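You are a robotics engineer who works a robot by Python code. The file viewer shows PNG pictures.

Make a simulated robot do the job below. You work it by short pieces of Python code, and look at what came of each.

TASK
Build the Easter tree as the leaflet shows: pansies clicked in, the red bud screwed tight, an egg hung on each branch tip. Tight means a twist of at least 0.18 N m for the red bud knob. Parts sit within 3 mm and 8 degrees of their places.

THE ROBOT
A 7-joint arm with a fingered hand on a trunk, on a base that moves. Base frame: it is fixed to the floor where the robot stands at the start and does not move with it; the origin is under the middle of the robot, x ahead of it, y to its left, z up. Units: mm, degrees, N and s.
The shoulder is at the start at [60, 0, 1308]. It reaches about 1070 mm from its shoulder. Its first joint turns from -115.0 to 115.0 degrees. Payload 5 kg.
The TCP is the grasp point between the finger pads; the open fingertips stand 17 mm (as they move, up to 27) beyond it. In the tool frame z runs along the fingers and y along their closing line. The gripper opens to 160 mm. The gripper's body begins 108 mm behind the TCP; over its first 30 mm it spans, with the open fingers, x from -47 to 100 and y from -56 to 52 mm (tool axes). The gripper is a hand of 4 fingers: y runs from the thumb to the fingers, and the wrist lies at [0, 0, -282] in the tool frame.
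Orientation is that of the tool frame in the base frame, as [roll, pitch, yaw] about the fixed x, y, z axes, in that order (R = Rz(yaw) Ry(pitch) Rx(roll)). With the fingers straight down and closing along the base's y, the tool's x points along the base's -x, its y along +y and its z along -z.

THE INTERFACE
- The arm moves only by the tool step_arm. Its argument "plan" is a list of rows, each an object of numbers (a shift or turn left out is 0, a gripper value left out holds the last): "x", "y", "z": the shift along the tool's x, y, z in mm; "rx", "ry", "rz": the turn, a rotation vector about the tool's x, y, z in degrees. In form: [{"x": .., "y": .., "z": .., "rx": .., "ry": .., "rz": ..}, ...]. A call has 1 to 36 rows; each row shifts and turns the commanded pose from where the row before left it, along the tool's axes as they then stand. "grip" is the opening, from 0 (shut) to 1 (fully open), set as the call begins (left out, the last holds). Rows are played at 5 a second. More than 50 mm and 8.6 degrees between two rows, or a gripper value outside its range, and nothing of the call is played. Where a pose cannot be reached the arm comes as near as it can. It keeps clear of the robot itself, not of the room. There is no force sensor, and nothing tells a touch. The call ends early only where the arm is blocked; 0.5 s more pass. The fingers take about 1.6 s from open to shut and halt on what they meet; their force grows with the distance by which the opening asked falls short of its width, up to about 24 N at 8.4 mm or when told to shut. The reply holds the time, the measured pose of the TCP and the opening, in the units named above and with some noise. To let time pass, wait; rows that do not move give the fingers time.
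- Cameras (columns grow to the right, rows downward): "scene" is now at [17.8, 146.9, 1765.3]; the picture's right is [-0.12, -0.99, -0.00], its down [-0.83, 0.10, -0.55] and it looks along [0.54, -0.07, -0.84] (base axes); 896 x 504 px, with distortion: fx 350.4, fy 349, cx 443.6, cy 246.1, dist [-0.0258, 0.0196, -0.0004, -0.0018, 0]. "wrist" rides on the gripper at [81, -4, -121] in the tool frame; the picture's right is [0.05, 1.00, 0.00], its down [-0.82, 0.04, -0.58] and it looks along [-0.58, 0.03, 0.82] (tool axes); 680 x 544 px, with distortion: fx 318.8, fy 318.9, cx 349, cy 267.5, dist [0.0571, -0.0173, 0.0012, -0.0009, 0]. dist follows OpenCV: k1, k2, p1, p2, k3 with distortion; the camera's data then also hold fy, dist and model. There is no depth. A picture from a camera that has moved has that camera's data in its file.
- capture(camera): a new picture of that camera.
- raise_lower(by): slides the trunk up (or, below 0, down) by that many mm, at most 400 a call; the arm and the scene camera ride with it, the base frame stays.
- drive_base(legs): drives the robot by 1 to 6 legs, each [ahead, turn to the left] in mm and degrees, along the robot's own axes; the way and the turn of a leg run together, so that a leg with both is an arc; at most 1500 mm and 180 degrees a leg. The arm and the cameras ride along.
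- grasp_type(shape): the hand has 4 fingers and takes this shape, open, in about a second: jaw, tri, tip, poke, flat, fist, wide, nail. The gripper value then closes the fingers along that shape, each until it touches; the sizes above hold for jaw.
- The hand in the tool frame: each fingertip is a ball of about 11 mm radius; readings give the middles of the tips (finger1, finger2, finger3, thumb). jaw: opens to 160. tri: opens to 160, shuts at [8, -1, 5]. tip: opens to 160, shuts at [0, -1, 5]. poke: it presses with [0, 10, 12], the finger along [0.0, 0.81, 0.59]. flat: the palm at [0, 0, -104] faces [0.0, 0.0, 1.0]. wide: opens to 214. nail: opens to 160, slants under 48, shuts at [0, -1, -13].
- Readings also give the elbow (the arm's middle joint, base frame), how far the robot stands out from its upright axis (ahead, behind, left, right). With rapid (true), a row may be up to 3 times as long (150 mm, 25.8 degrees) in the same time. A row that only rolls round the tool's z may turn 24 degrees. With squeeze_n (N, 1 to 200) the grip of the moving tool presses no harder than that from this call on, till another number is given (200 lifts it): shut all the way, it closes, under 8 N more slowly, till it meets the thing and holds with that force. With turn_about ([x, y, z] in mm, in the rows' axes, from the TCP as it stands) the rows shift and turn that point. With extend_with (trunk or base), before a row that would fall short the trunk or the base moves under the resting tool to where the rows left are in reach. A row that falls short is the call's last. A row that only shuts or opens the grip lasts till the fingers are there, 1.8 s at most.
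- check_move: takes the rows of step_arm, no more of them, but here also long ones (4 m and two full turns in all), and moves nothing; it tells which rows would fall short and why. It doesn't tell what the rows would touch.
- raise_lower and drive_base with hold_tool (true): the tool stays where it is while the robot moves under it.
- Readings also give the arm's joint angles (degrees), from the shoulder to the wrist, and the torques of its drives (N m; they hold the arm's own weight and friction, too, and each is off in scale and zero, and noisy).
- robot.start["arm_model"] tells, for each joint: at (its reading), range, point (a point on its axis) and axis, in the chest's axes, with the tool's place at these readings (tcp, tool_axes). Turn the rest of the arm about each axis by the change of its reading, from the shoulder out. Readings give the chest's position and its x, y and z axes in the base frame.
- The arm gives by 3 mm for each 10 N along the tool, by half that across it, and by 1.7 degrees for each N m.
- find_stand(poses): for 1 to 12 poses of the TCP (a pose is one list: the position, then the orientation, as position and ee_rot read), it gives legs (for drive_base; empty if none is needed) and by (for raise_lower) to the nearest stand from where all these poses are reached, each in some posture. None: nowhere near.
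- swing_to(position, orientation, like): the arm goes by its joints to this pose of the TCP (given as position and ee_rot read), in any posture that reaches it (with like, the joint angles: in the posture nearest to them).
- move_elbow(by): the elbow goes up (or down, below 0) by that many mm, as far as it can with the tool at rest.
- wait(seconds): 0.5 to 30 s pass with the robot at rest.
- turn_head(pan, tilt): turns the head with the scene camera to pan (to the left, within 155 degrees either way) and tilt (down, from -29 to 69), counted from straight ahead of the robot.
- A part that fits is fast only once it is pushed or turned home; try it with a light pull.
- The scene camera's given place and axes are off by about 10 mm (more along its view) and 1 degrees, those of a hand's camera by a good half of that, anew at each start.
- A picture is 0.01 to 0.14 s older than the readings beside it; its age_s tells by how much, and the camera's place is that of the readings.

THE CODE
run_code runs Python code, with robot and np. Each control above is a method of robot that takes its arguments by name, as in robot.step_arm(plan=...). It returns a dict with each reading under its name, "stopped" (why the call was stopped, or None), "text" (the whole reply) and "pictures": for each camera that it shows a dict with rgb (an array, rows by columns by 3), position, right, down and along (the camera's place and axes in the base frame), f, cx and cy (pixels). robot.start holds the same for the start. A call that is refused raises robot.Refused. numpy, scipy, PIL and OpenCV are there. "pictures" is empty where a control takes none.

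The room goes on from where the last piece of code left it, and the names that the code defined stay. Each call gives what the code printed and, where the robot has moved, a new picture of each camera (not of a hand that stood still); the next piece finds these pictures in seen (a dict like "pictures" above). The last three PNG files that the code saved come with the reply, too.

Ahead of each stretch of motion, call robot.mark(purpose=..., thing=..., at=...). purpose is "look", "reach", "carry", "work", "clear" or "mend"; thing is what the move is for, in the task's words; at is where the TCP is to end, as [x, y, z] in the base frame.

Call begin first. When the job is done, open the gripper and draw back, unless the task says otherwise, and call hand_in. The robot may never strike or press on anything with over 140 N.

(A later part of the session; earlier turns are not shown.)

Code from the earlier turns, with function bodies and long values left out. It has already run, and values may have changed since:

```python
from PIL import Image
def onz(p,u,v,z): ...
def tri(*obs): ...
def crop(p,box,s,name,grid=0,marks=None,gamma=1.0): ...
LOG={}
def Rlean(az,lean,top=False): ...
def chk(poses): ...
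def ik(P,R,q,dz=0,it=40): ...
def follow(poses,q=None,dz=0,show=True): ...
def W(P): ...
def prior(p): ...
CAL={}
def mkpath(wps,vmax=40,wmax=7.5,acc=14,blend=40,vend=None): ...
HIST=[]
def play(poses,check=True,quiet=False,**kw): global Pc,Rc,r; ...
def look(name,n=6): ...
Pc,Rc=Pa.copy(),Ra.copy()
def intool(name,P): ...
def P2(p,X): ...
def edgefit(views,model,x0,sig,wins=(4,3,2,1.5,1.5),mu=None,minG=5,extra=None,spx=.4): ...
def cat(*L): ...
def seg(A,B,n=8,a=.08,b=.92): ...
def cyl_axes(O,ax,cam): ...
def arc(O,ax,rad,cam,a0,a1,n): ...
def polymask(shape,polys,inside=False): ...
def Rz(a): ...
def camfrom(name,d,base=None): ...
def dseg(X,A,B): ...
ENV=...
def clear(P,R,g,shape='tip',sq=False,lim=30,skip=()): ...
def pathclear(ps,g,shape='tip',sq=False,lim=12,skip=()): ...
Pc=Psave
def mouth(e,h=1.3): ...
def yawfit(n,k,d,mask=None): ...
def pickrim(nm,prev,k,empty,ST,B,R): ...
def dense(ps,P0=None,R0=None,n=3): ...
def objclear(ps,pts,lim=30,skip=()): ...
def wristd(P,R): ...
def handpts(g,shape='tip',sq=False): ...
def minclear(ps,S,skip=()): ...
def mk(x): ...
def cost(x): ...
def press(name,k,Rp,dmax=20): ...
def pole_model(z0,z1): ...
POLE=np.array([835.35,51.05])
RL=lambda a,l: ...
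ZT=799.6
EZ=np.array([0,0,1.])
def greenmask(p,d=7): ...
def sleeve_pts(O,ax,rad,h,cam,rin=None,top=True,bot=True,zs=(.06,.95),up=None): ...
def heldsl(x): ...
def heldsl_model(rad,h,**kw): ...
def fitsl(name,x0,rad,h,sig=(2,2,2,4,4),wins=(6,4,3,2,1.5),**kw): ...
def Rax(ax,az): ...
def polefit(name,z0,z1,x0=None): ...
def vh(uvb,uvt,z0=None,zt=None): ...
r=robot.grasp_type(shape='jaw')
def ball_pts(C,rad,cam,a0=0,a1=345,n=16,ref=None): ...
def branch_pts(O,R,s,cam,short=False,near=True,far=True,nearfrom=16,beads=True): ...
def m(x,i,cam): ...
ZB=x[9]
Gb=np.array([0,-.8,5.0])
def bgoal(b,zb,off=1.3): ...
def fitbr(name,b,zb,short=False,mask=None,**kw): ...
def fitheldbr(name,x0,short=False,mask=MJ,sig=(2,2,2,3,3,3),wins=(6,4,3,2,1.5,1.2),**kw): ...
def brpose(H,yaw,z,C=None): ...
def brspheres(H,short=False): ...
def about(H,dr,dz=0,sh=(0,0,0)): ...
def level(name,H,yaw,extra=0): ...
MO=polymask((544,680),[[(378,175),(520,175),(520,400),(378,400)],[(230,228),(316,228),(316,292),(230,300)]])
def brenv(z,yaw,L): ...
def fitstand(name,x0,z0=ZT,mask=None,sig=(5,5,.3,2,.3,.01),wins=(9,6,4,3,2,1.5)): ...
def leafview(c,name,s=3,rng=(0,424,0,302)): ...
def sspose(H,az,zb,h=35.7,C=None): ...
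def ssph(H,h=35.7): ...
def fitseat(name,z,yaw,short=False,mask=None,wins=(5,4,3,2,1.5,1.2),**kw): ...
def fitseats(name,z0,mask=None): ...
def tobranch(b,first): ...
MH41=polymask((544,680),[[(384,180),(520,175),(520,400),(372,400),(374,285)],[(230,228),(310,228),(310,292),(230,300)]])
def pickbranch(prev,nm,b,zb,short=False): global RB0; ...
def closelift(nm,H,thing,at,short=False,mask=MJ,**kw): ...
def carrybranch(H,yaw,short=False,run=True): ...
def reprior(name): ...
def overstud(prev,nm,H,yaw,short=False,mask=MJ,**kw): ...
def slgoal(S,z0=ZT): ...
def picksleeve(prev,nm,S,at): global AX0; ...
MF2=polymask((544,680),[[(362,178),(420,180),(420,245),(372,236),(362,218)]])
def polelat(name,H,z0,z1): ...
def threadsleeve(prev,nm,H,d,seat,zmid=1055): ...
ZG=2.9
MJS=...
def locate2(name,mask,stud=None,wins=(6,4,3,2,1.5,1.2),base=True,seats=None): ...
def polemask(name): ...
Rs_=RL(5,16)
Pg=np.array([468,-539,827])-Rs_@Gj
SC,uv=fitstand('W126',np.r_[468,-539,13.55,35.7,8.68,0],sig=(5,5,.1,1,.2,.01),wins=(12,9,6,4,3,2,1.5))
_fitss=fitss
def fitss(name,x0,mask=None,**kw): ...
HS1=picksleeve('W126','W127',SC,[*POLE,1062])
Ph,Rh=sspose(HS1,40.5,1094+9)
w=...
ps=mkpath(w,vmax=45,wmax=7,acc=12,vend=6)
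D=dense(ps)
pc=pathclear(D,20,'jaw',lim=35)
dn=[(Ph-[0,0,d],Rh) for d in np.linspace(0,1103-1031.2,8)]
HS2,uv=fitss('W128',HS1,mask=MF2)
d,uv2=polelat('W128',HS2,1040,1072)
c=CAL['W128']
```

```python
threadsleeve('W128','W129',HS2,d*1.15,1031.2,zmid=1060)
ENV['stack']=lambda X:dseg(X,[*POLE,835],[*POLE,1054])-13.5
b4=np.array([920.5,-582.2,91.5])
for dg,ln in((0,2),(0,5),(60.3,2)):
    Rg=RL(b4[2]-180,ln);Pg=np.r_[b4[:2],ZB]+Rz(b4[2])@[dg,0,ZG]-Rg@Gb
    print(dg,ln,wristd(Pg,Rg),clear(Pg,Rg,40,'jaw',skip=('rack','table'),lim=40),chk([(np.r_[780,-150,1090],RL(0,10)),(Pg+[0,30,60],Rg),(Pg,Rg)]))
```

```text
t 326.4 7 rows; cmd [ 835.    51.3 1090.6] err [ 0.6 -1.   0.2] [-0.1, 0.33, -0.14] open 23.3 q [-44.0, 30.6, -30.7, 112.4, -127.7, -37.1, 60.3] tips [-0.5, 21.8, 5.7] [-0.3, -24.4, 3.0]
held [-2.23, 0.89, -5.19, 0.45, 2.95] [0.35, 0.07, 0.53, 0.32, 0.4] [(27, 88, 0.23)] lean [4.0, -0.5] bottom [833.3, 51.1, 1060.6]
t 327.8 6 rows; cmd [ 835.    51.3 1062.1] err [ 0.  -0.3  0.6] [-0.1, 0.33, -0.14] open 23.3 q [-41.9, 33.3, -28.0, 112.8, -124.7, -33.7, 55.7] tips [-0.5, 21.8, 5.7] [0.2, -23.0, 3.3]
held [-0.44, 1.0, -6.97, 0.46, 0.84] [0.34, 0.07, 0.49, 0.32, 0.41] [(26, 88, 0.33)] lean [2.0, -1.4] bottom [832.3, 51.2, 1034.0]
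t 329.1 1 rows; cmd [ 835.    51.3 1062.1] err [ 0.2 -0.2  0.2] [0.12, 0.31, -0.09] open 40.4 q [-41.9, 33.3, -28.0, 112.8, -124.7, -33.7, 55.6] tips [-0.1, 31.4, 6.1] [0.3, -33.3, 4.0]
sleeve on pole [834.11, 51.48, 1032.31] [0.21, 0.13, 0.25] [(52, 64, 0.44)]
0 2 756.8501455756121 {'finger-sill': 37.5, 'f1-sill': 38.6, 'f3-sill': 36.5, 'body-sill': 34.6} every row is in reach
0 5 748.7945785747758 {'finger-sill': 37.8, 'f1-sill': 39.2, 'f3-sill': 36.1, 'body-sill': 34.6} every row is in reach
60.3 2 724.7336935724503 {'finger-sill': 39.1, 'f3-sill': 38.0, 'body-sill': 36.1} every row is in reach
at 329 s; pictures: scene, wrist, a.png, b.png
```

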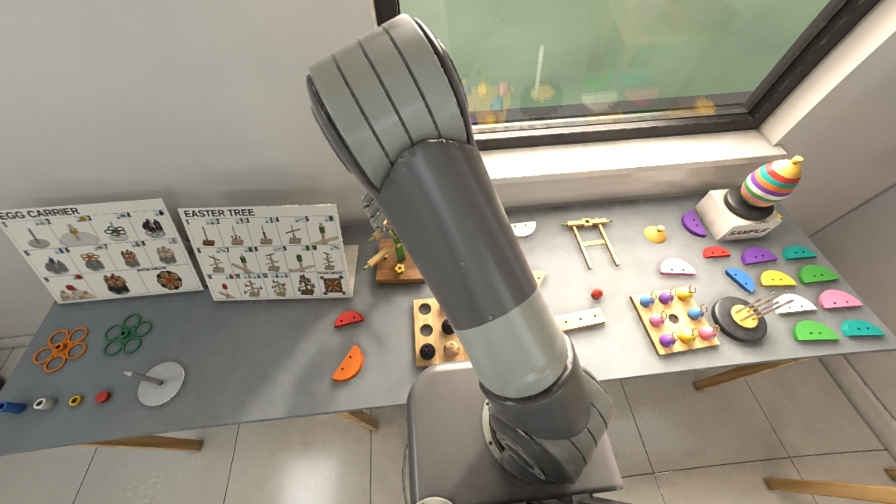

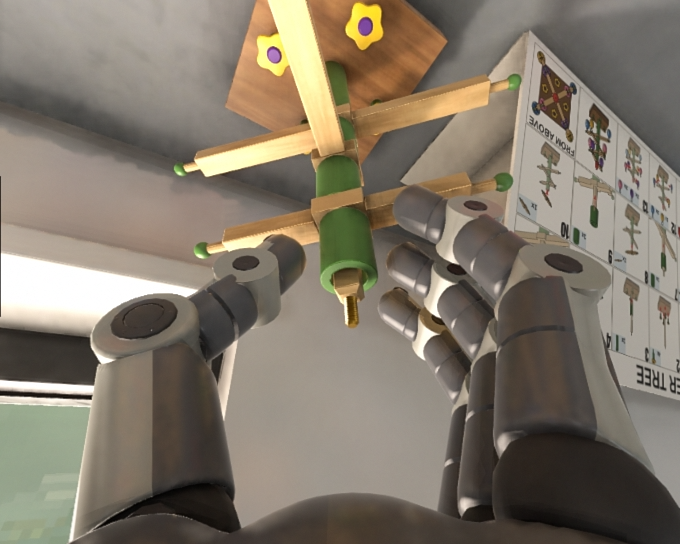

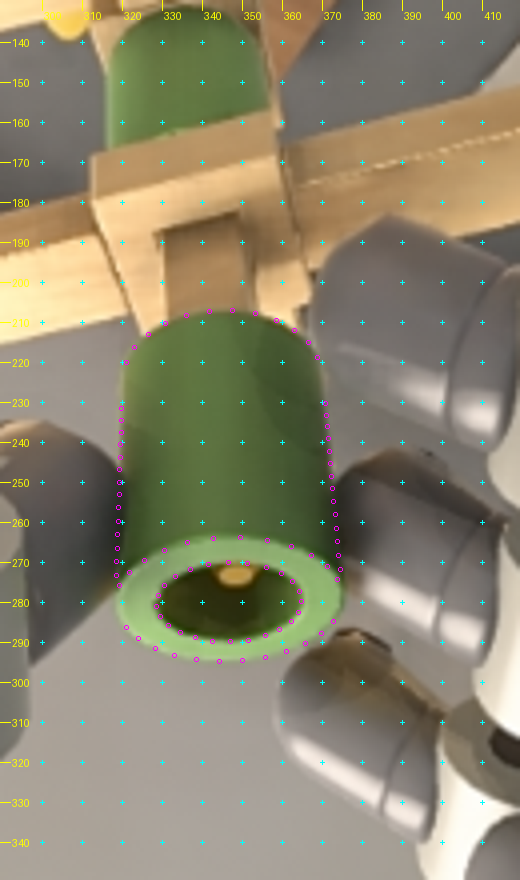

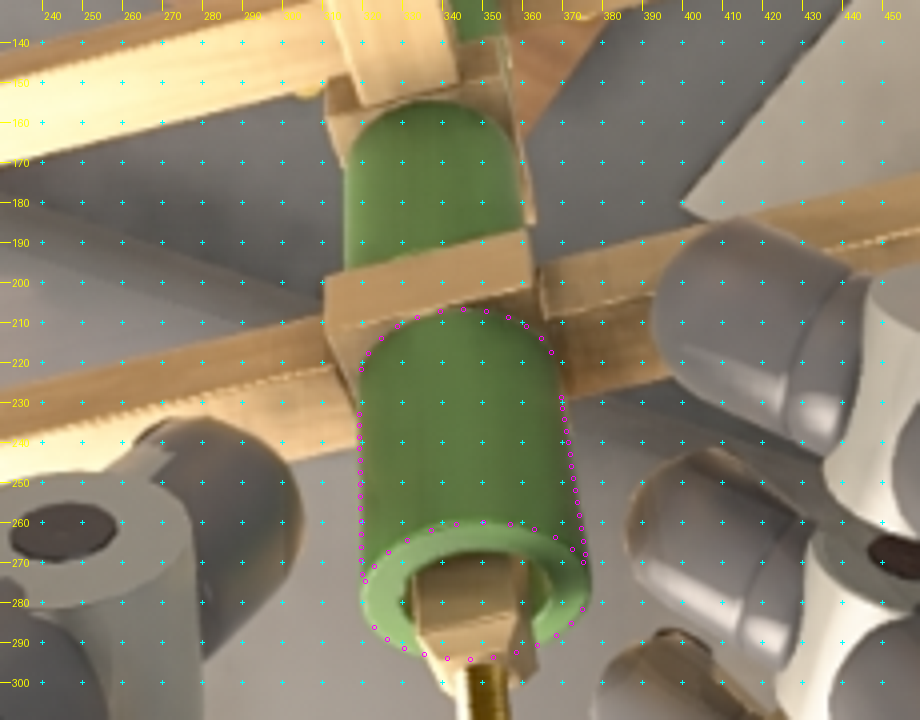

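```python
azt=np.degrees(np.arctan2(-Rc[1,0],-Rc[0,0]))
ps=tobranch(b4,[(Pc+Rz(azt)@[-62,0,24],None,25),(np.r_[785,-140,1080],RL(10,12),80)]);D=dense(ps)
pc=pathclear(D[:15],41,'jaw',lim=25);pc2=pathclear(D[15:],41,'jaw',lim=30);print(len(ps),pc,pc2,min(wristd(*a) for a in D))
assert min(pc.values())>5 and min(pc2.values())>5
robot.mark(purpose='reach',thing='short branch',at=W(bgoal(b4,ZB)))
play(ps)
look('W130',8);b,zb,uv=fitbr('W130',b4,ZB,True,mask=MH41);print(intool('W130',bgoal(b,zb))-Gb)
crop(CAL['W130'],(230,100,480,460),2.6,'b.png',20,gamma=1.2,marks=uv)
assert abs(b[2]-91.5)<2.5 and abs(zb-816)<1.5
HB,e=pickbranch('W130','W131',b,zb,True)
```

```text
23 {'thumb-pole': 12.1, 'thumb-stack': 6.2, 'thumb-b3': 12.2, 'finger-pole': 14.3, 'finger-stack': 8.3, 'finger-b3': 17.6, 'f1-stack': 19.8, 'f1-b3': 12.2, 'f3-pole': 13.9, 'f3-stack': 15.2} {'f3-sill': 14.3, 'finger-sill': 17.3, 'f1-sill': 20.1, 'thumb-rack': 15.5, 'finger-rack': 16.6, 'f1-rack': 15.9, 'f3-rack': 17.3, 'thumb-table': 29.6} 424.802590882544
t 334.1 23 rows; cmd [ 918.2 -521.8  847.7] err [-0.4 -0.7 -2.3] [0.1, 0.0, 0.1] open 41.5 q [10.4, 82.3, -41.9, 59.1, -108.9, -61.8, 140.3] tips [-0.1, 31.4, 6.1] [0.3, -33.3, 4.0]
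branch [920.28, -581.97, 89.44, 816.97] [0.04, 0.14, 0.04, 0.16] [(122, 124, 0.22)]
[ 1.6  1.  21.9]
t 335.7 7 rows; cmd [ 920.1 -520.9  825.8] err [-0.3 -1.8 -1.7] [0.13, 0.03, -0.07] open 23.7 q [10.9, 85.0, -42.0, 56.4, -108.4, -61.2, 143.2] tips [0.1, 21.7, 6.0] [0.7, -25.0, 4.2]
branch [920.43, -581.51, 89.52, 816.17] [0.03, 0.17, 0.04, 0.15] [(95, 124, 0.2)]
off [ 0.8 -0.4  1. ] [[29.9, 22.9, 6.1], [0.1, 21.7, 6.0], [-29.8, 22.4, 6.2], [0.7, -25.0, 4.2]]
at 336 s; pictures: scene, wrist, b.png, a.png
```

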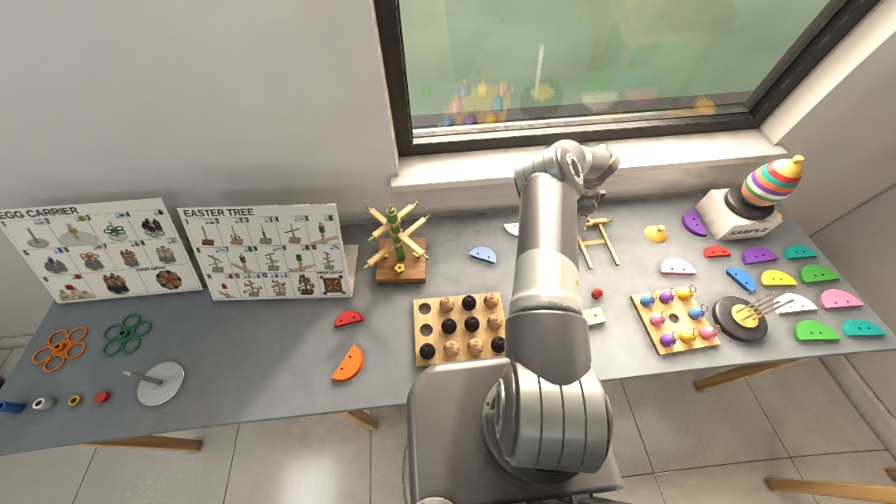

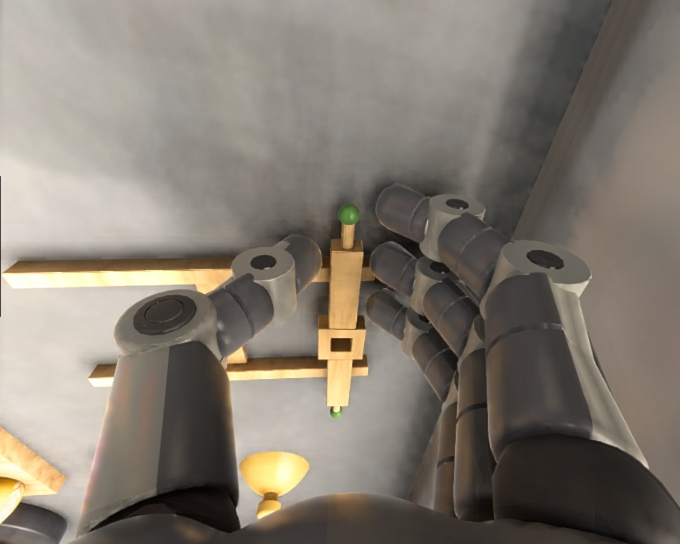

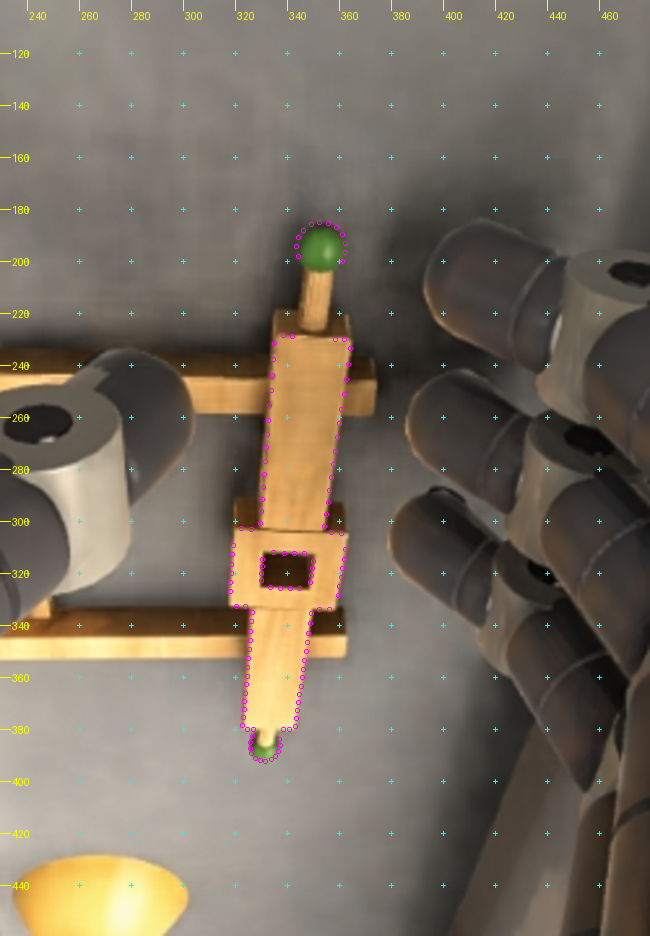

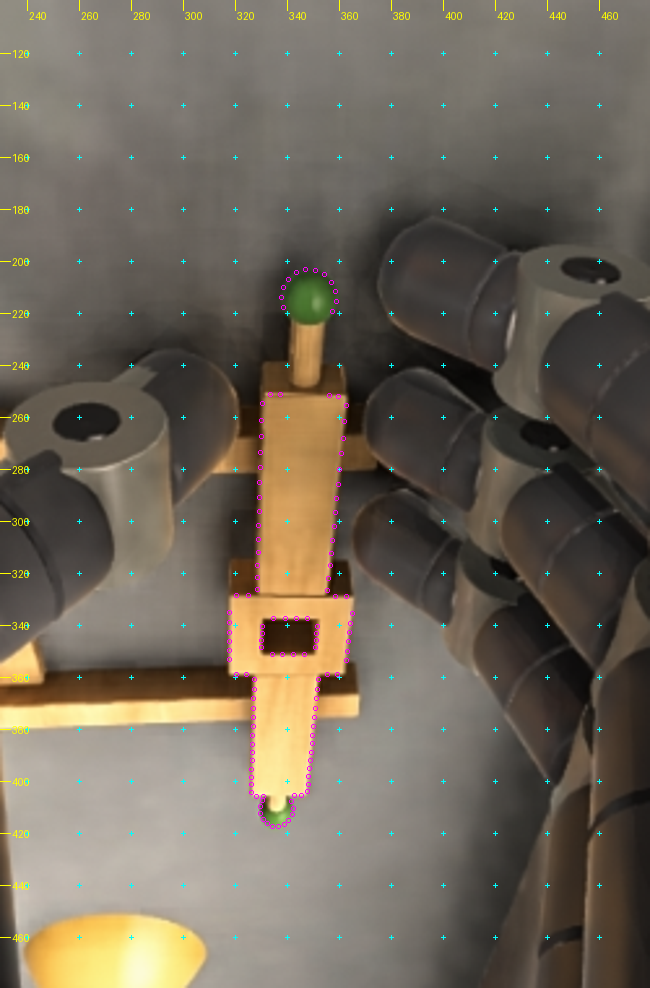

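```python
e2=Rc@np.array([.4,0,.8]);play([(Pc+e2,Rc)]*2,grip=0,squeeze_n=9);print(r['fingertips'])
look('W132',6);HB1,uv=fitheldbr('W132',HB+[-.4,-3,-.8,0,0,-2],True,mask=MJS,wins=(9,7,5,3,2,1.5,1.2),sig=(2,4,2,3,3,6))
crop(LOG['W132'],(270,170,430,440),3,'a.png',20,gamma=1.0,marks=uv)
assert np.abs(HB1[3:5]).max()<3 and abs(HB1[5])<5 and r['opening']<13
robot.mark(purpose='carry',thing='short branch',at=W([789,12,1081]))
Z=Pc.copy();play([(Z+[-d*.15,0,d],Rc) for d in (2,7,15,25)]);print(r['fingertips'])
look('W133',8);HB2,uv=fitheldbr('W133',HB1,True,mask=MJS,wins=(9,7,5,3,2,1.5,1.2),sig=(2,4,2,3,3,6))
crop(LOG['W133'],(270,170,430,440),3,'b.png',20,gamma=1.0,marks=uv)
```

```text
t 337.0 2 rows; cmd [ 920.1 -520.6  825. ] err [ 0.8 -0.7 -0.9] [0.13, 0.03, -0.07] open 10.4 q [11.0, 85.1, -41.9, 56.3, -108.4, -61.2, 143.2] tips [-0.9, 18.4, 6.4] [0.4, -17.5, 3.6]
[[29.7, 15.4, 5.6], [-0.9, 18.4, 6.4], [-29.9, 17.3, 5.9], [0.4, -17.5, 3.6]]
held [-59.78, -0.1, 9.8, 2.96, 0.13, -1.32] [0.36, 0.05, 0.33, 0.48, 0.14, 0.04] [(90, 124, 0.2)] hub [920.3, -581.9, 816.6] roll,pitch,yaw [3.0, 0.1, 88.2]
t 338.3 4 rows; cmd [ 916.4 -520.6  850. ] err [ 1.2 -1.2 -3.1] [0.13, 0.03, -0.07] open 10.3 q [10.0, 82.1, -42.4, 59.7, -108.3, -61.8, 142.1] tips [-0.4, 17.5, 6.5] [0.4, -17.5, 3.6]
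[[29.7, 15.4, 5.6], [-0.4, 17.5, 6.5], [-29.9, 17.3, 5.9], [0.4, -17.5, 3.6]]
held [-61.23, 0.03, 11.23, 2.15, -0.05, -1.45] [0.4, 0.05, 0.37, 0.5, 0.14, 0.05] [(89, 124, 0.21)] hub [916.9, -583.4, 839.2] roll,pitch,yaw [2.1, -0.0, 88.0]
at 338 s; pictures: scene, wrist, a.png, b.png
```

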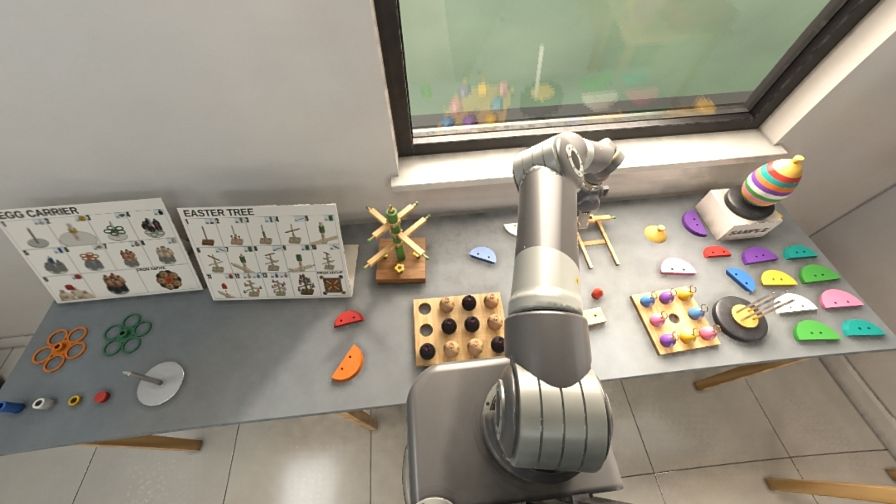

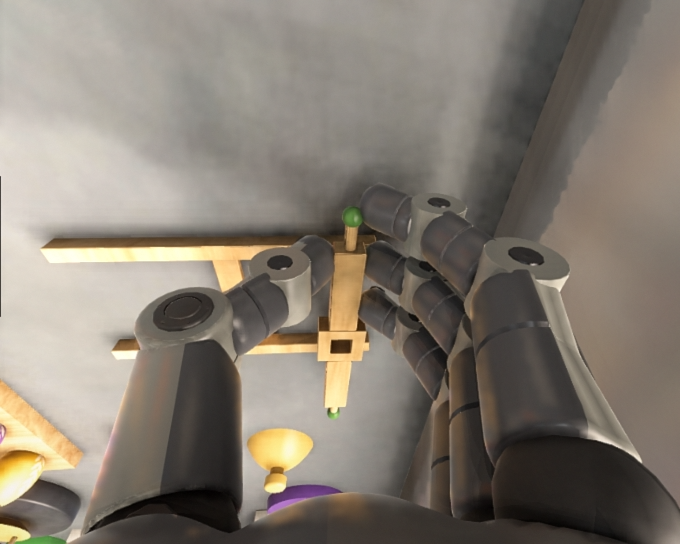

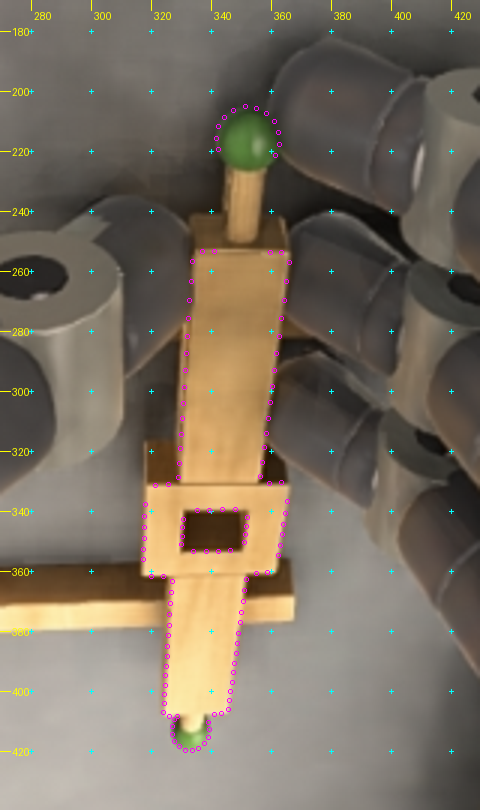

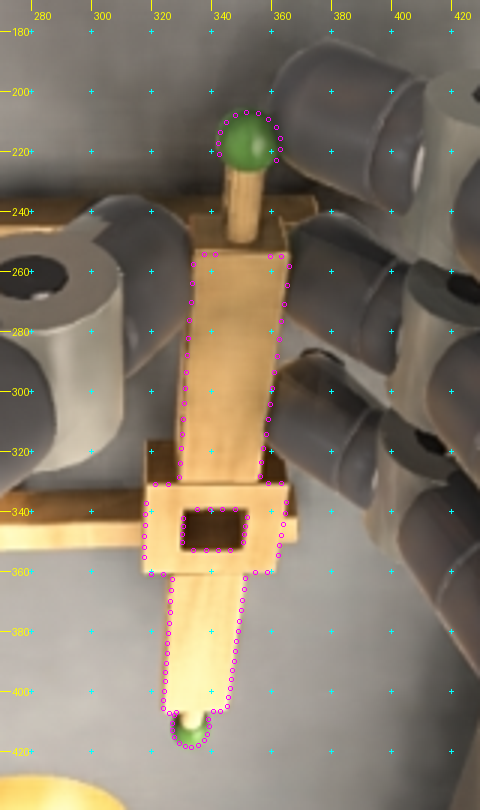

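```python
SG=(.3,4,.5,3,3,6);HB2=np.r_[-59.9,HB2[1],10.0,HB2[3],.1,HB2[5]]
Ph,Rh=brpose(HB2,220.5,1112)
w=[(Pc+[-55,25,80],brpose(HB2,97,0)[1],60),(np.r_[780,-210,1125],brpose(HB2,178,0)[1],120),(Ph+[-8,-32,10],Rh,25),(Ph,Rh)]
ps=mkpath(w,vmax=45,wmax=8.2,acc=12,vend=6);D=dense(ps)
pc,oc=pathclear(D[6:],12,'jaw',lim=35),objclear(D[6:],brspheres(HB2,True));print(len(ps),pc,oc,min(wristd(*a) for a in D))
assert min(pc.values())>12 and min([v for k,v in oc.items() if k not in('pole','stack')]+[99])>10
play(ps)
look('W134',8);HB3,uv=fitheldbr('W134',HB2,True,mask=MJS,wins=(9,7,5,3,2,1.5,1.2),sig=SG)
crop(LOG['W134'],(270,170,430,440),3,'b.png',20,gamma=1.0,marks=uv)
assert np.abs(HB3[3:]-HB2[3:]).max()<3
HB4=overstud('W134','W135',HB3,220.4,True,mask=MJS,sig=SG)
```

```text
24 {'f3-pole': 28.7} {'pole': 2.0, 'stack': 28.5} 481.2213527422439
t 343.5 24 rows; cmd [ 791.    10.4 1120. ] err [ 1.9 -0.5 -0.9] [-0.0, 0.13, -0.0] open 10.5 q [-43.3, 29.5, -33.1, 107.3, -137.0, -59.9, 60.3] tips [0.8, 17.0, 6.3] [0.4, -17.5, 3.6]
held [-60.01, -0.87, 9.82, -0.75, -0.58, -1.63] [0.22, 0.05, 0.21, 0.49, 0.1, 0.05] [(93, 124, 0.33)] hub [837.0, 49.2, 1111.6] roll,pitch,yaw [-3.0, -0.8, -139.6]
[ -1.9   2.  -25.8] [-1.8 -2.5  0.1]
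t 345.1 6 rows; cmd [ 789.    12.4 1094.2] err [-0.3 -0.1 -2. ] [0.05, 0.04, 0.02] open 10.5 q [-44.2, 30.3, -31.8, 110.3, -140.0, -52.0, 59.3] tips [0.8, 17.0, 6.3] [0.4, -17.5, 3.6]
held [-60.14, -0.86, 9.92, -1.0, -0.56, -1.69] [0.22, 0.05, 0.21, 0.5, 0.1, 0.05] [(92, 124, 0.33)] hub [834.8, 51.8, 1086.1] roll,pitch,yaw [-0.1, 0.1, -139.7]
at 345 s; pictures: scene, wrist, b.png, a.png
```

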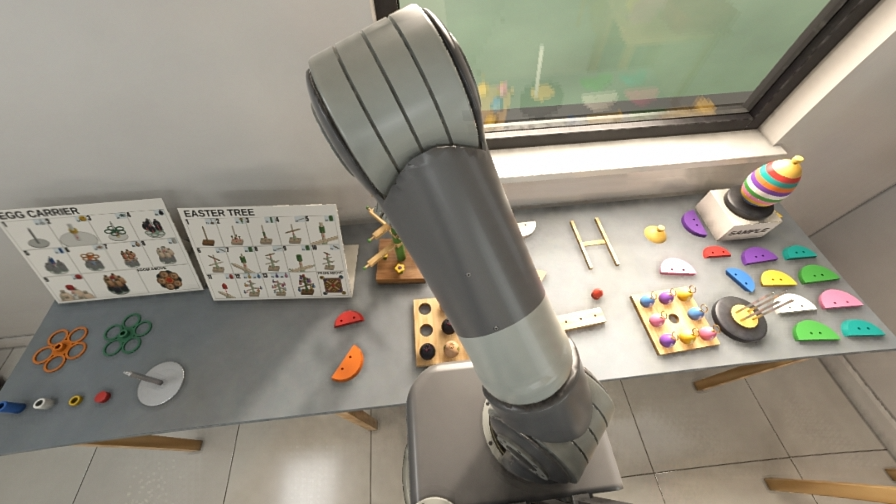

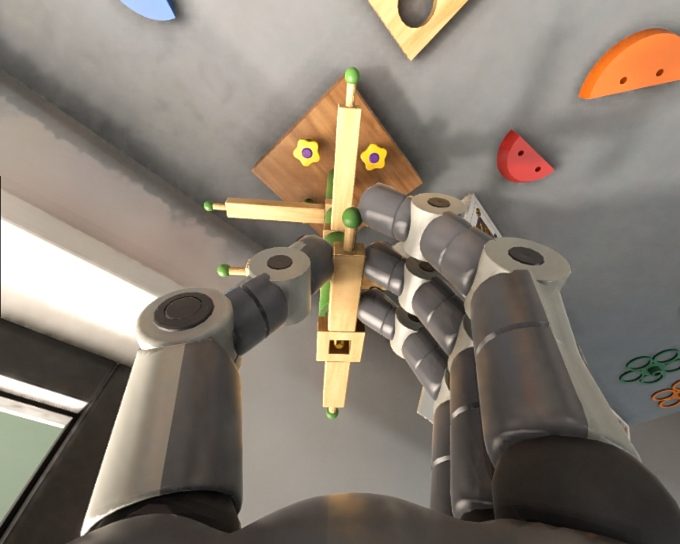

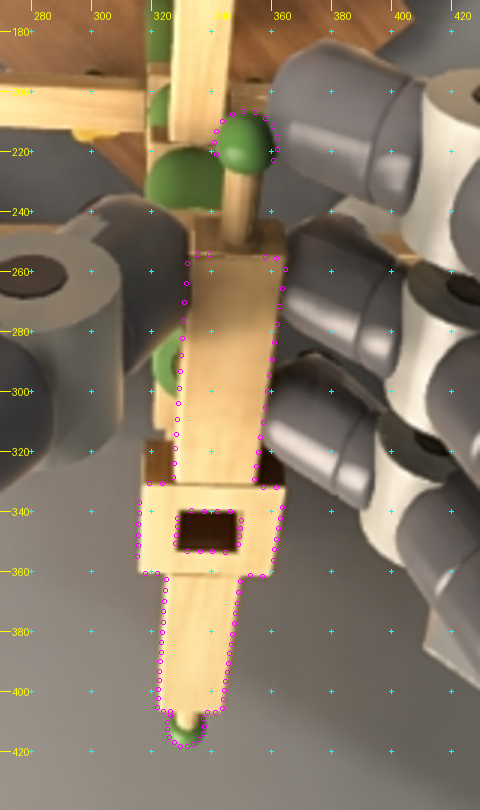

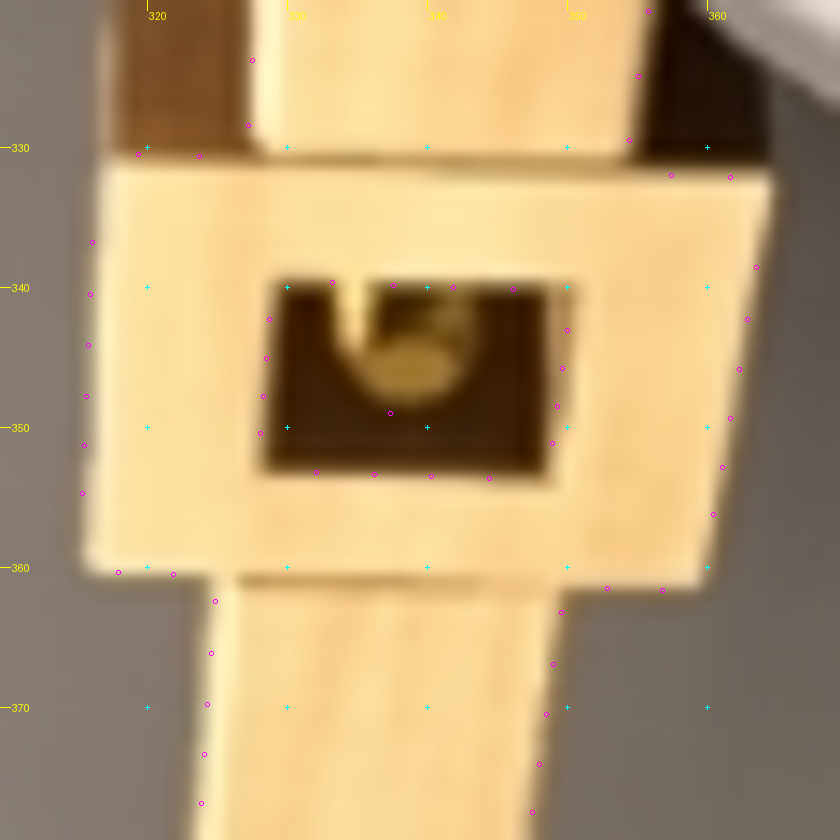

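```python
SEAT=[(929.1,130.4,False),(977.2,220.2,False),(1025.1,130.6,True)]
MK3=polymask((544,680),[[(336,205),(358,205),(362,180),(470,180),(680,300),(680,544),(0,544),(100,300),(245,250),(292,236),(320,232),(330,240)],[(320,190),(365,190),(365,240),(320,240)]])
uv=locate2('W135',MK3);P,R=CAL['W135']['tool'];hub=P+R@HB4[:3];Q=onz(CAL['W135'],338.6,346.0,1092.4);Rb_=Rz(220.5)
e1=(hub-np.r_[POLE,0])@Rb_;e2=(hub-Q)@Rb_;print(e1,e2)
e=(e1+e2)/2;sh=-Rb_@np.r_[e[:2]*.7,0];dz=hub[2]-1073.7
Z=Pc.copy();play([(Z+sh-[0,0,d],Rc) for d in (1,3.5,6.5,9.5,dz-1,dz)])
look('W136',6);HB6,uv=fitheldbr('W136',HB4,True,mask=MJS&polemask('W136'),wins=(6,4,3,2,1.5,1.2),sig=SG)
P,R=CAL['W136']['tool'];assert (P+R@HB6[:3])[2]<1076
robot.mark(purpose='clear',thing='short branch',at=W(Pc+[-20,-15,40]))
play([(Pc,Rc)],grip=41/160,squeeze_n=12)
look('W137',8);x,uv=fitseat('W137',1073.2,220.5,True,mask=MO&polemask('W137'))
crop(LOG['W137'],(290,290,390,430),7,'a.png',20,marks=uv)
```

```text
cam [0.57, 0.67, 1.23, -0.12, -0.01, 0.03, 0.45, 0.18, -0.15, 0.0] [0.24, 0.28, 0.32, 0.08, 0.05, 0.08] [(143, 384, 0.21)]
[  -0.9   -1.1 1087.2] [-0.  -0.2 -5.2]
t 346.7 6 rows; cmd [ 789.1   11.8 1080.6] err [ 1.4 -1.9 -0.4] [0.05, 0.04, 0.02] open 10.5 q [-43.6, 31.6, -31.1, 110.7, -139.3, -50.2, 57.6] tips [0.8, 17.0, 6.3] [0.4, -17.5, 3.6]
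held [-60.2, -0.6, 9.93, -1.5, -0.57, -1.43] [0.22, 0.05, 0.23, 0.53, 0.11, 0.05] [(77, 124, 0.3)] hub [835.0, 50.9, 1073.3] roll,pitch,yaw [-0.7, 0.1, -139.4]
t 348.0 1 rows; cmd [ 789.1   11.8 1080.6] err [ 1.5 -1.7 -0.6] [0.05, 0.04, 0.02] open 41.7 q [-43.6, 31.6, -31.1, 110.7, -139.3, -50.2, 57.6] tips [-0.5, 30.9, 6.2] [0.4, -33.1, 3.8]
seat [835.33, 51.24, 1072.24, -0.62, 0.12, 220.61] [0.17, 0.18, 0.25, 0.35, 0.12, 0.04] [(108, 124, 0.33)]
at 348 s; pictures: scene, wrist, a.png
```

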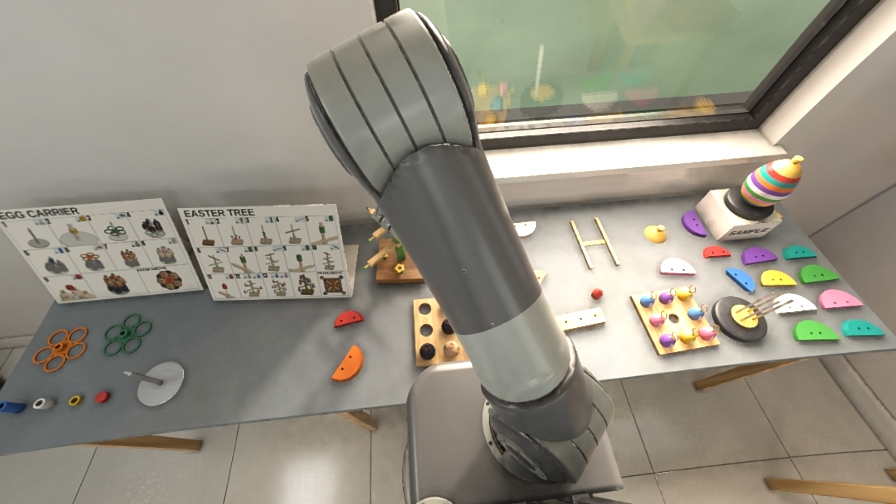

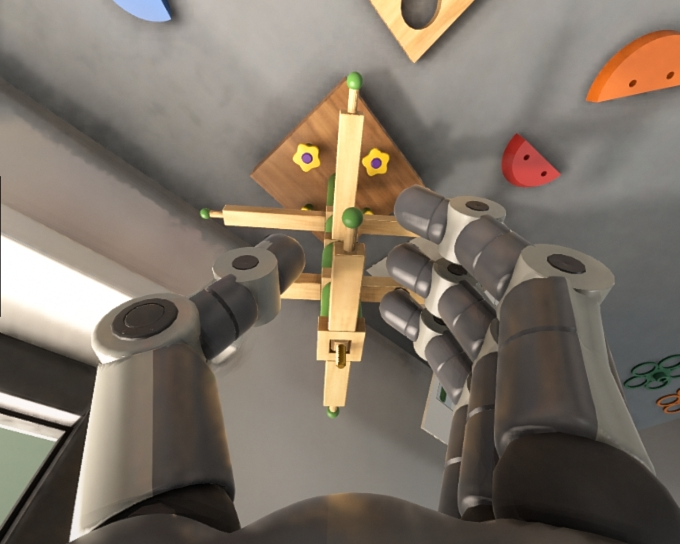

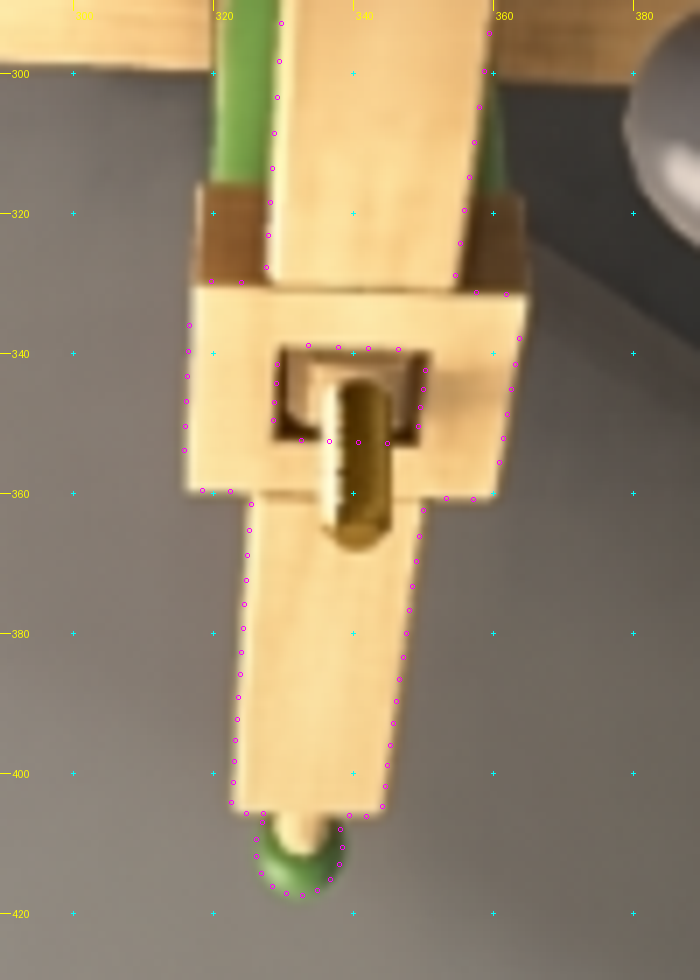

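```python
ENV['b4']=brenv(1073,40.5,86)
def redbox(n,pad=14):
    c=CAL[n];uv=P2(c,np.array([[655,-532,818.]]))[0];return uv
ims=[]
for n,h in(('W86',50),('W87',55),('W88',60),('W126',30),('W127a',32),('W127b',30)):
    u,v=redbox(n).round().astype(int);print(n,u,v,CAL[n]['position']);ims.append(crop(LOG[n],(u-h,v-h,u+h,v+h),200/h,None,10,gamma=.8))
o=Image.new('RGB',(1200,800));[o.paste(im,(400*(i%3),400*(i//3))) for i,im in enumerate(ims)];o.save('a.png')
```

```text
W86 156 198 [ 757.9 -434.1 1008.6]
W87 128 242 [ 754.7 -429.6  965.1]
W88 109 265 [ 754.5 -429.   946.5]
W126 326 342 [ 337.  -559.5  969.4]
W127a 324 379 [ 344.4 -558.2  927.1]
W127b 325 354 [ 344.9 -557.9  952.7]
at 348 s; pictures: a.png
```

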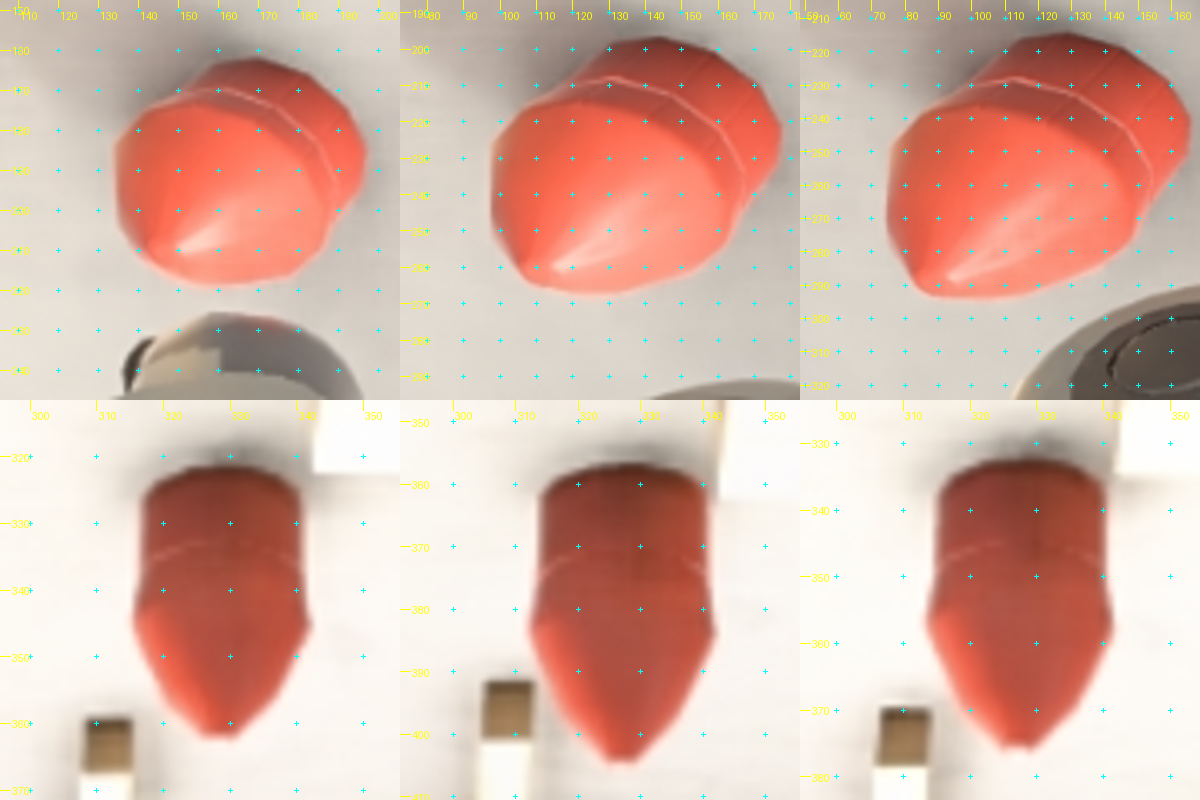

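```python
def frustum(O,ax,r0,z0,r1,z1,cam,n=6,a=.15,b=.85):
    e1,e2,D=cyl_axes(O,ax,cam);hc=(cam['position']-O)@ax;k=(r1-r0)/(z1-z0);c=(r0+k*(hc-z0))/D;c=np.clip(c,-.98,.98);s=np.sqrt(1-c*c);L=[]
    for sg in(1,-1):
        d=c*e1+sg*s*e2;L.append(seg(O+d*r0+ax*z0,O+d*r1+ax*z1,n,a,b))
    return cat(*L)
def bud_pts(O,ax,p,cam,cap=True,foot=True,ring=True):
    r0,h1,r1,h2,r2,h3,r3,H=p;L=[]
    if foot: L+=[arc(O,ax,r0,cam,-75,75,16),frustum(O,ax,r0,0,r0,h1,cam,5)]
    L+=[frustum(O,ax,r0,h1,r1,h2,cam,3,.3,.8)]
    if cap: L+=[frustum(O,ax,r1,h2,r2,h3,cam),frustum(O,ax,r2,h3,r3,H,cam),arc(O+ax*H,ax,r3,cam,150,210,3)]
    return cat(*L)
names=['W126','W127a','W127b','W87','W88'];pri=[prior(LOG[n]) for n in names]
def m(x,i,cam):
    c=camfrom(names[i],x[10+6*i:16+6*i],pri[i]);return bud_pts(np.r_[x[:2],ZT],EZ,x[2:10],c,cap=i<3)+(c,)
p0=tri((CAL['W126'],328.5,362),(CAL['W88'],88,289))[0];print(p0)
x0=np.r_[p0[:2],13.3,15,14.3,23,8.5,36,2,p0[2]-ZT,np.zeros(30)]
x,sd,UV,st=edgefit([CAL[n] for n in names],m,x0,np.r_[3,3,1,2,1,2,1.5,2,1,2,np.tile([.7]*3+[.1]*3,5)],wins=(5,4,3,2,1.5,1.2),minG=4)
print(np.round(x[:10],2).tolist(),np.round(sd[:10],2).tolist(),st);BUD=x[:2];BP=x[2:10]
ims=[crop(LOG[n],bx,s,None,10,gamma=.8,marks=UV[names.index(n)]) for n,bx,s in(('W127a',(297,350,357,410),10),('W88',(65,200,185,320),5))]
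o=Image.new('RGB',(1200,600));[o.paste(im,(600*i,0)) for i,im in enumerate(ims)];o.save('a.png')
for uv in((111,228.5),(130,232),(144,243),(152,257)): print(vh((0,0),uv,zt=815) [0]-np.r_[BUD,0]) if 0 else None
c=CAL['W88'];print([(z,np.round([np.linalg.norm((onz(c,*uv,z))[:2]-BUD) for uv in((111,228.3),(130,232),(144,243),(152,257))],1).tolist()) for z in(812,814,816)])
print([np.round(np.degrees(np.arctan2(*(onz(c,*uv,ZT)[:2]-BUD)[::-1])),1) for uv in((112,217.5),(127,214.5),(145,220),(159,231),(166,244))])
```

```text
[ 658.9 -528.3  838.7]
[659.31, -528.43, 13.52, 16.84, 14.55, 21.61, 8.62, 33.51, 2.7, 39.2] [0.46, 0.36, 0.05, 0.63, 0.09, 0.3, 0.37, 0.5, 0.4, 0.28] [(59, 59, 0.1), (59, 59, 0.24), (59, 59, 0.18), (32, 32, 0.28), (32, 32, 0.22)]
[(812, [13.3, 13.6, 12.6, 12.6]), (814, [14.5, 15.4, 14.4, 13.7]), (816, [15.9, 17.2, 16.2, 14.9])]
[np.float64(121.8), np.float64(89.2), np.float64(56.1), np.float64(23.1), np.float64(-10.1)]
at 348 s; pictures: a.png
```

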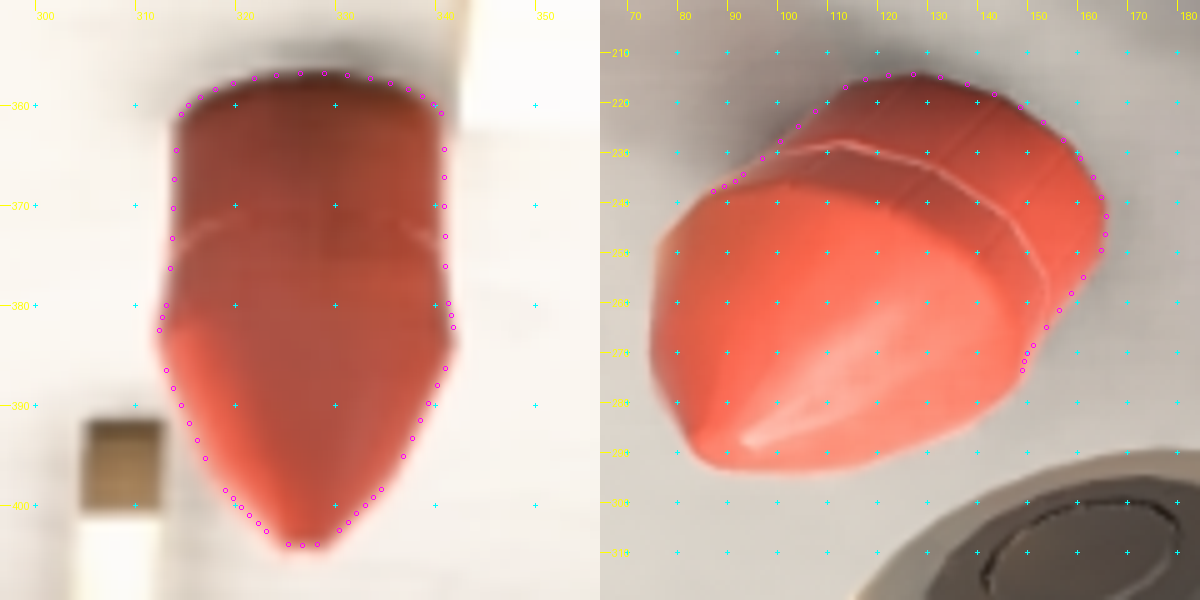

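```python
Q=np.array([h[2]['joint angles'] for h in HIST]);Tq=np.array([h[2]['joint torques'] for h in HIST])
dq=np.diff(Q[:,6]);t7=Tq[1:,6]
for nm,mk_ in(('+',dq>3),('-',dq<-3),('0',abs(dq)<.5)): print(nm,mk_.sum(),t7[mk_].mean().round(3),t7[mk_].std().round(3))
print(np.round(Tq[-25:,6],2).tolist())
q=np.array(r['joint angles']);print(q)
for az in (130,160,-170,0,-60):
    qq,e,_=ik(np.r_[POLE,1110],Rlean(az,0),q+[0,0,0,0,0,0,-(az-40)]);print(az,qq,e)
x=robot.capture(camera='wrist');print(x.keys(),x['text'][:300])
```

```text
+ 22 0.025 0.047
- 34 0.033 0.045
0 74 0.028 0.046
[0.05, 0.03, -0.05, 0.07, 0.0, 0.0, 0.05, -0.04, 0.03, 0.02, 0.08, -0.02, 0.06, -0.03, 0.07, 0.03, 0.02, 0.0, 0.03, 0.0, 0.04, 0.02, 0.02, -0.06, 0.01]
[ -43.6   31.6  -31.1  110.7 -139.3  -50.2   57.6]
130 [ -45.6   37.   -32.4   96.5 -139.4  -62.6  -18.7] 0.0002055072250645651
160 [ -45.6   37.   -32.4   96.5 -139.4  -62.6  -48.6] 0.0002057813080694625
-170 [ -45.6   37.   -32.4   96.5 -139.4  -62.6  281.4] 0.00020619709698168595
0 [ -45.7   37.   -32.4   96.5 -139.4  -62.6  111.4] 0.00020656858940407252
-60 [ -45.7   37.   -32.4   96.5 -139.4  -62.6  171.4] 0.00020715937978866165
dict_keys(['stopped', 'text', 'taken', 'pictures']) taken
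at 348 s; pictures: none, as the robot has not moved
```

```python
Gd=np.array([0,.4,5.2]);HG=17.0
def bpath(az):
    Rg=Rlean(az,0);Pg=np.r_[BUD,ZT+HG]-Rg@Gd
    w=[(Pc+[-6,-5,34],None,14),(np.r_[735,-130,1105],Rlean(40+(az-40)*.3,0),80),(np.r_[670,-450,940],Rlean(40+(az-40)*.85,0),60),(Pg+[0,0,48],Rg)]
    return mkpath(w,vmax=45,wmax=8.4,acc=12,vend=7),Pg,Rg
for az in (150,170,190):
    ps,Pg,Rg=bpath(az);D=dense(ps);print(az,len(ps),pathclear(D,41,'jaw',lim=30),min(wristd(*a) for a in D),clear(Pg,Rg,41,'jaw'),chk(ps),follow(ps,show=False))
```

```text
150 20 {'thumb-b4': 12.1, 'finger-b4': 12.9, 'f1-b4': 12.1, 'f3-pole': 26.0, 'f3-stack': 27.4, 'f3-b4': 13.6} 414.6961241833219 {'thumb-table': 5.2, 'finger-table': 5.2, 'f1-table': 5.2, 'f1-eggs': 19.9, 'f3-table': 5.2} every row is in reach [  42.6   53.7   -4.3  105.9 -164.2  -24.1 -107.8]
170 21 {'thumb-b4': 12.1, 'finger-b4': 12.9, 'f1-b4': 12.1, 'f3-pole': 26.0, 'f3-stack': 27.5, 'f3-b4': 13.6} 414.7231529042831 {'thumb-table': 5.2, 'finger-table': 5.2, 'finger-eggs': 26.8, 'f1-table': 5.2, 'f3-table': 5.2} every row is in reach [  44.9   53.6   -1.5  105.9 -170.5  -23.8 -122.7]
190 24 {'thumb-b4': 12.1, 'finger-b4': 12.9, 'f1-b4': 12.1, 'f3-pole': 26.0, 'f3-stack': 27.4, 'f3-b4': 13.6} 414.70563465829764 {'thumb-table': 5.2, 'finger-table': 5.2, 'f1-table': 5.2, 'f3-table': 5.2, 'f3-eggs': 21.3} every row is in reach [  47.2   53.6    1.2  105.9 -176.8  -23.8 -137.5]
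at 348 s; pictures: scene, wrist
```

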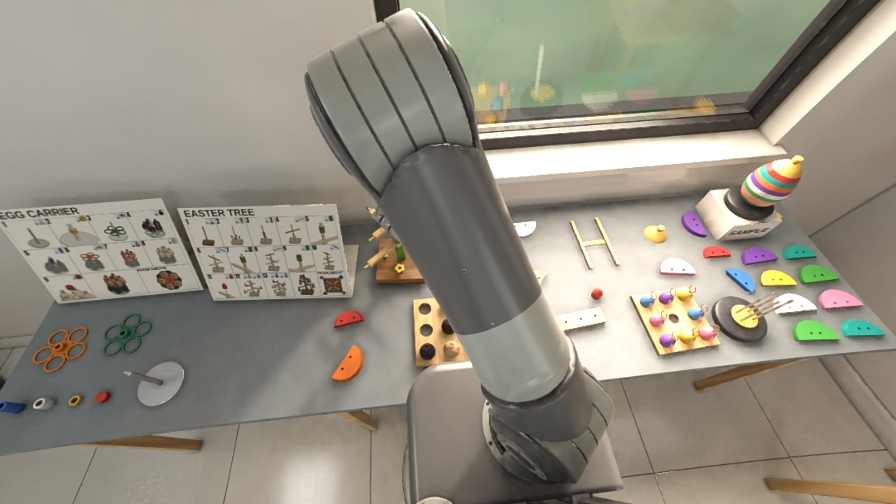

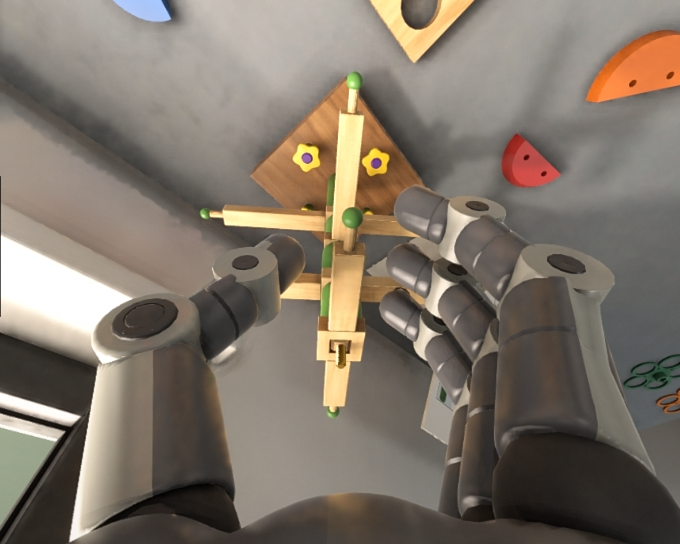

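```python
ps,Pg,Rg=bpath(160)
robot.mark(purpose='reach',thing='red bud',at=W(Pg))
play(ps)
look('W138',8)
def budtop_pts(O,ax,cam,p=None,foot=True):
    r0,h1,r1,h2,r2,h3,r3,H=BP if p is None else p
    L=[arc(O+ax*h2,ax,r1,cam,-80,80,18),arc(O+ax*h2,ax,r1,cam,95,115,3),arc(O+ax*h2,ax,r1,cam,-115,-95,3),arc(O+ax*H,ax,r3,cam,150,210,3)]
    if foot: L.append(arc(O,ax,r0,cam,-60,60,16))
    return cat(*L)
c=CAL['W138'];crop(c,(290,160,410,280),8,'a.png',10,gamma=.9,marks=P2(c,budtop_pts(np.r_[BUD,ZT],EZ,c)[0]))
```

```text
t 352.7 21 rows; cmd [ 659.4 -528.1  869.8] err [-0.3  0.2 -2.8] [0.09, -0.03, -0.0] open 41.6 q [32.9, 55.2, -15.8, 106.0, -139.0, -27.4, -136.6] tips [-0.5, 30.9, 6.2] [0.4, -33.1, 3.8]
at 353 s; pictures: scene, wrist, a.png
```

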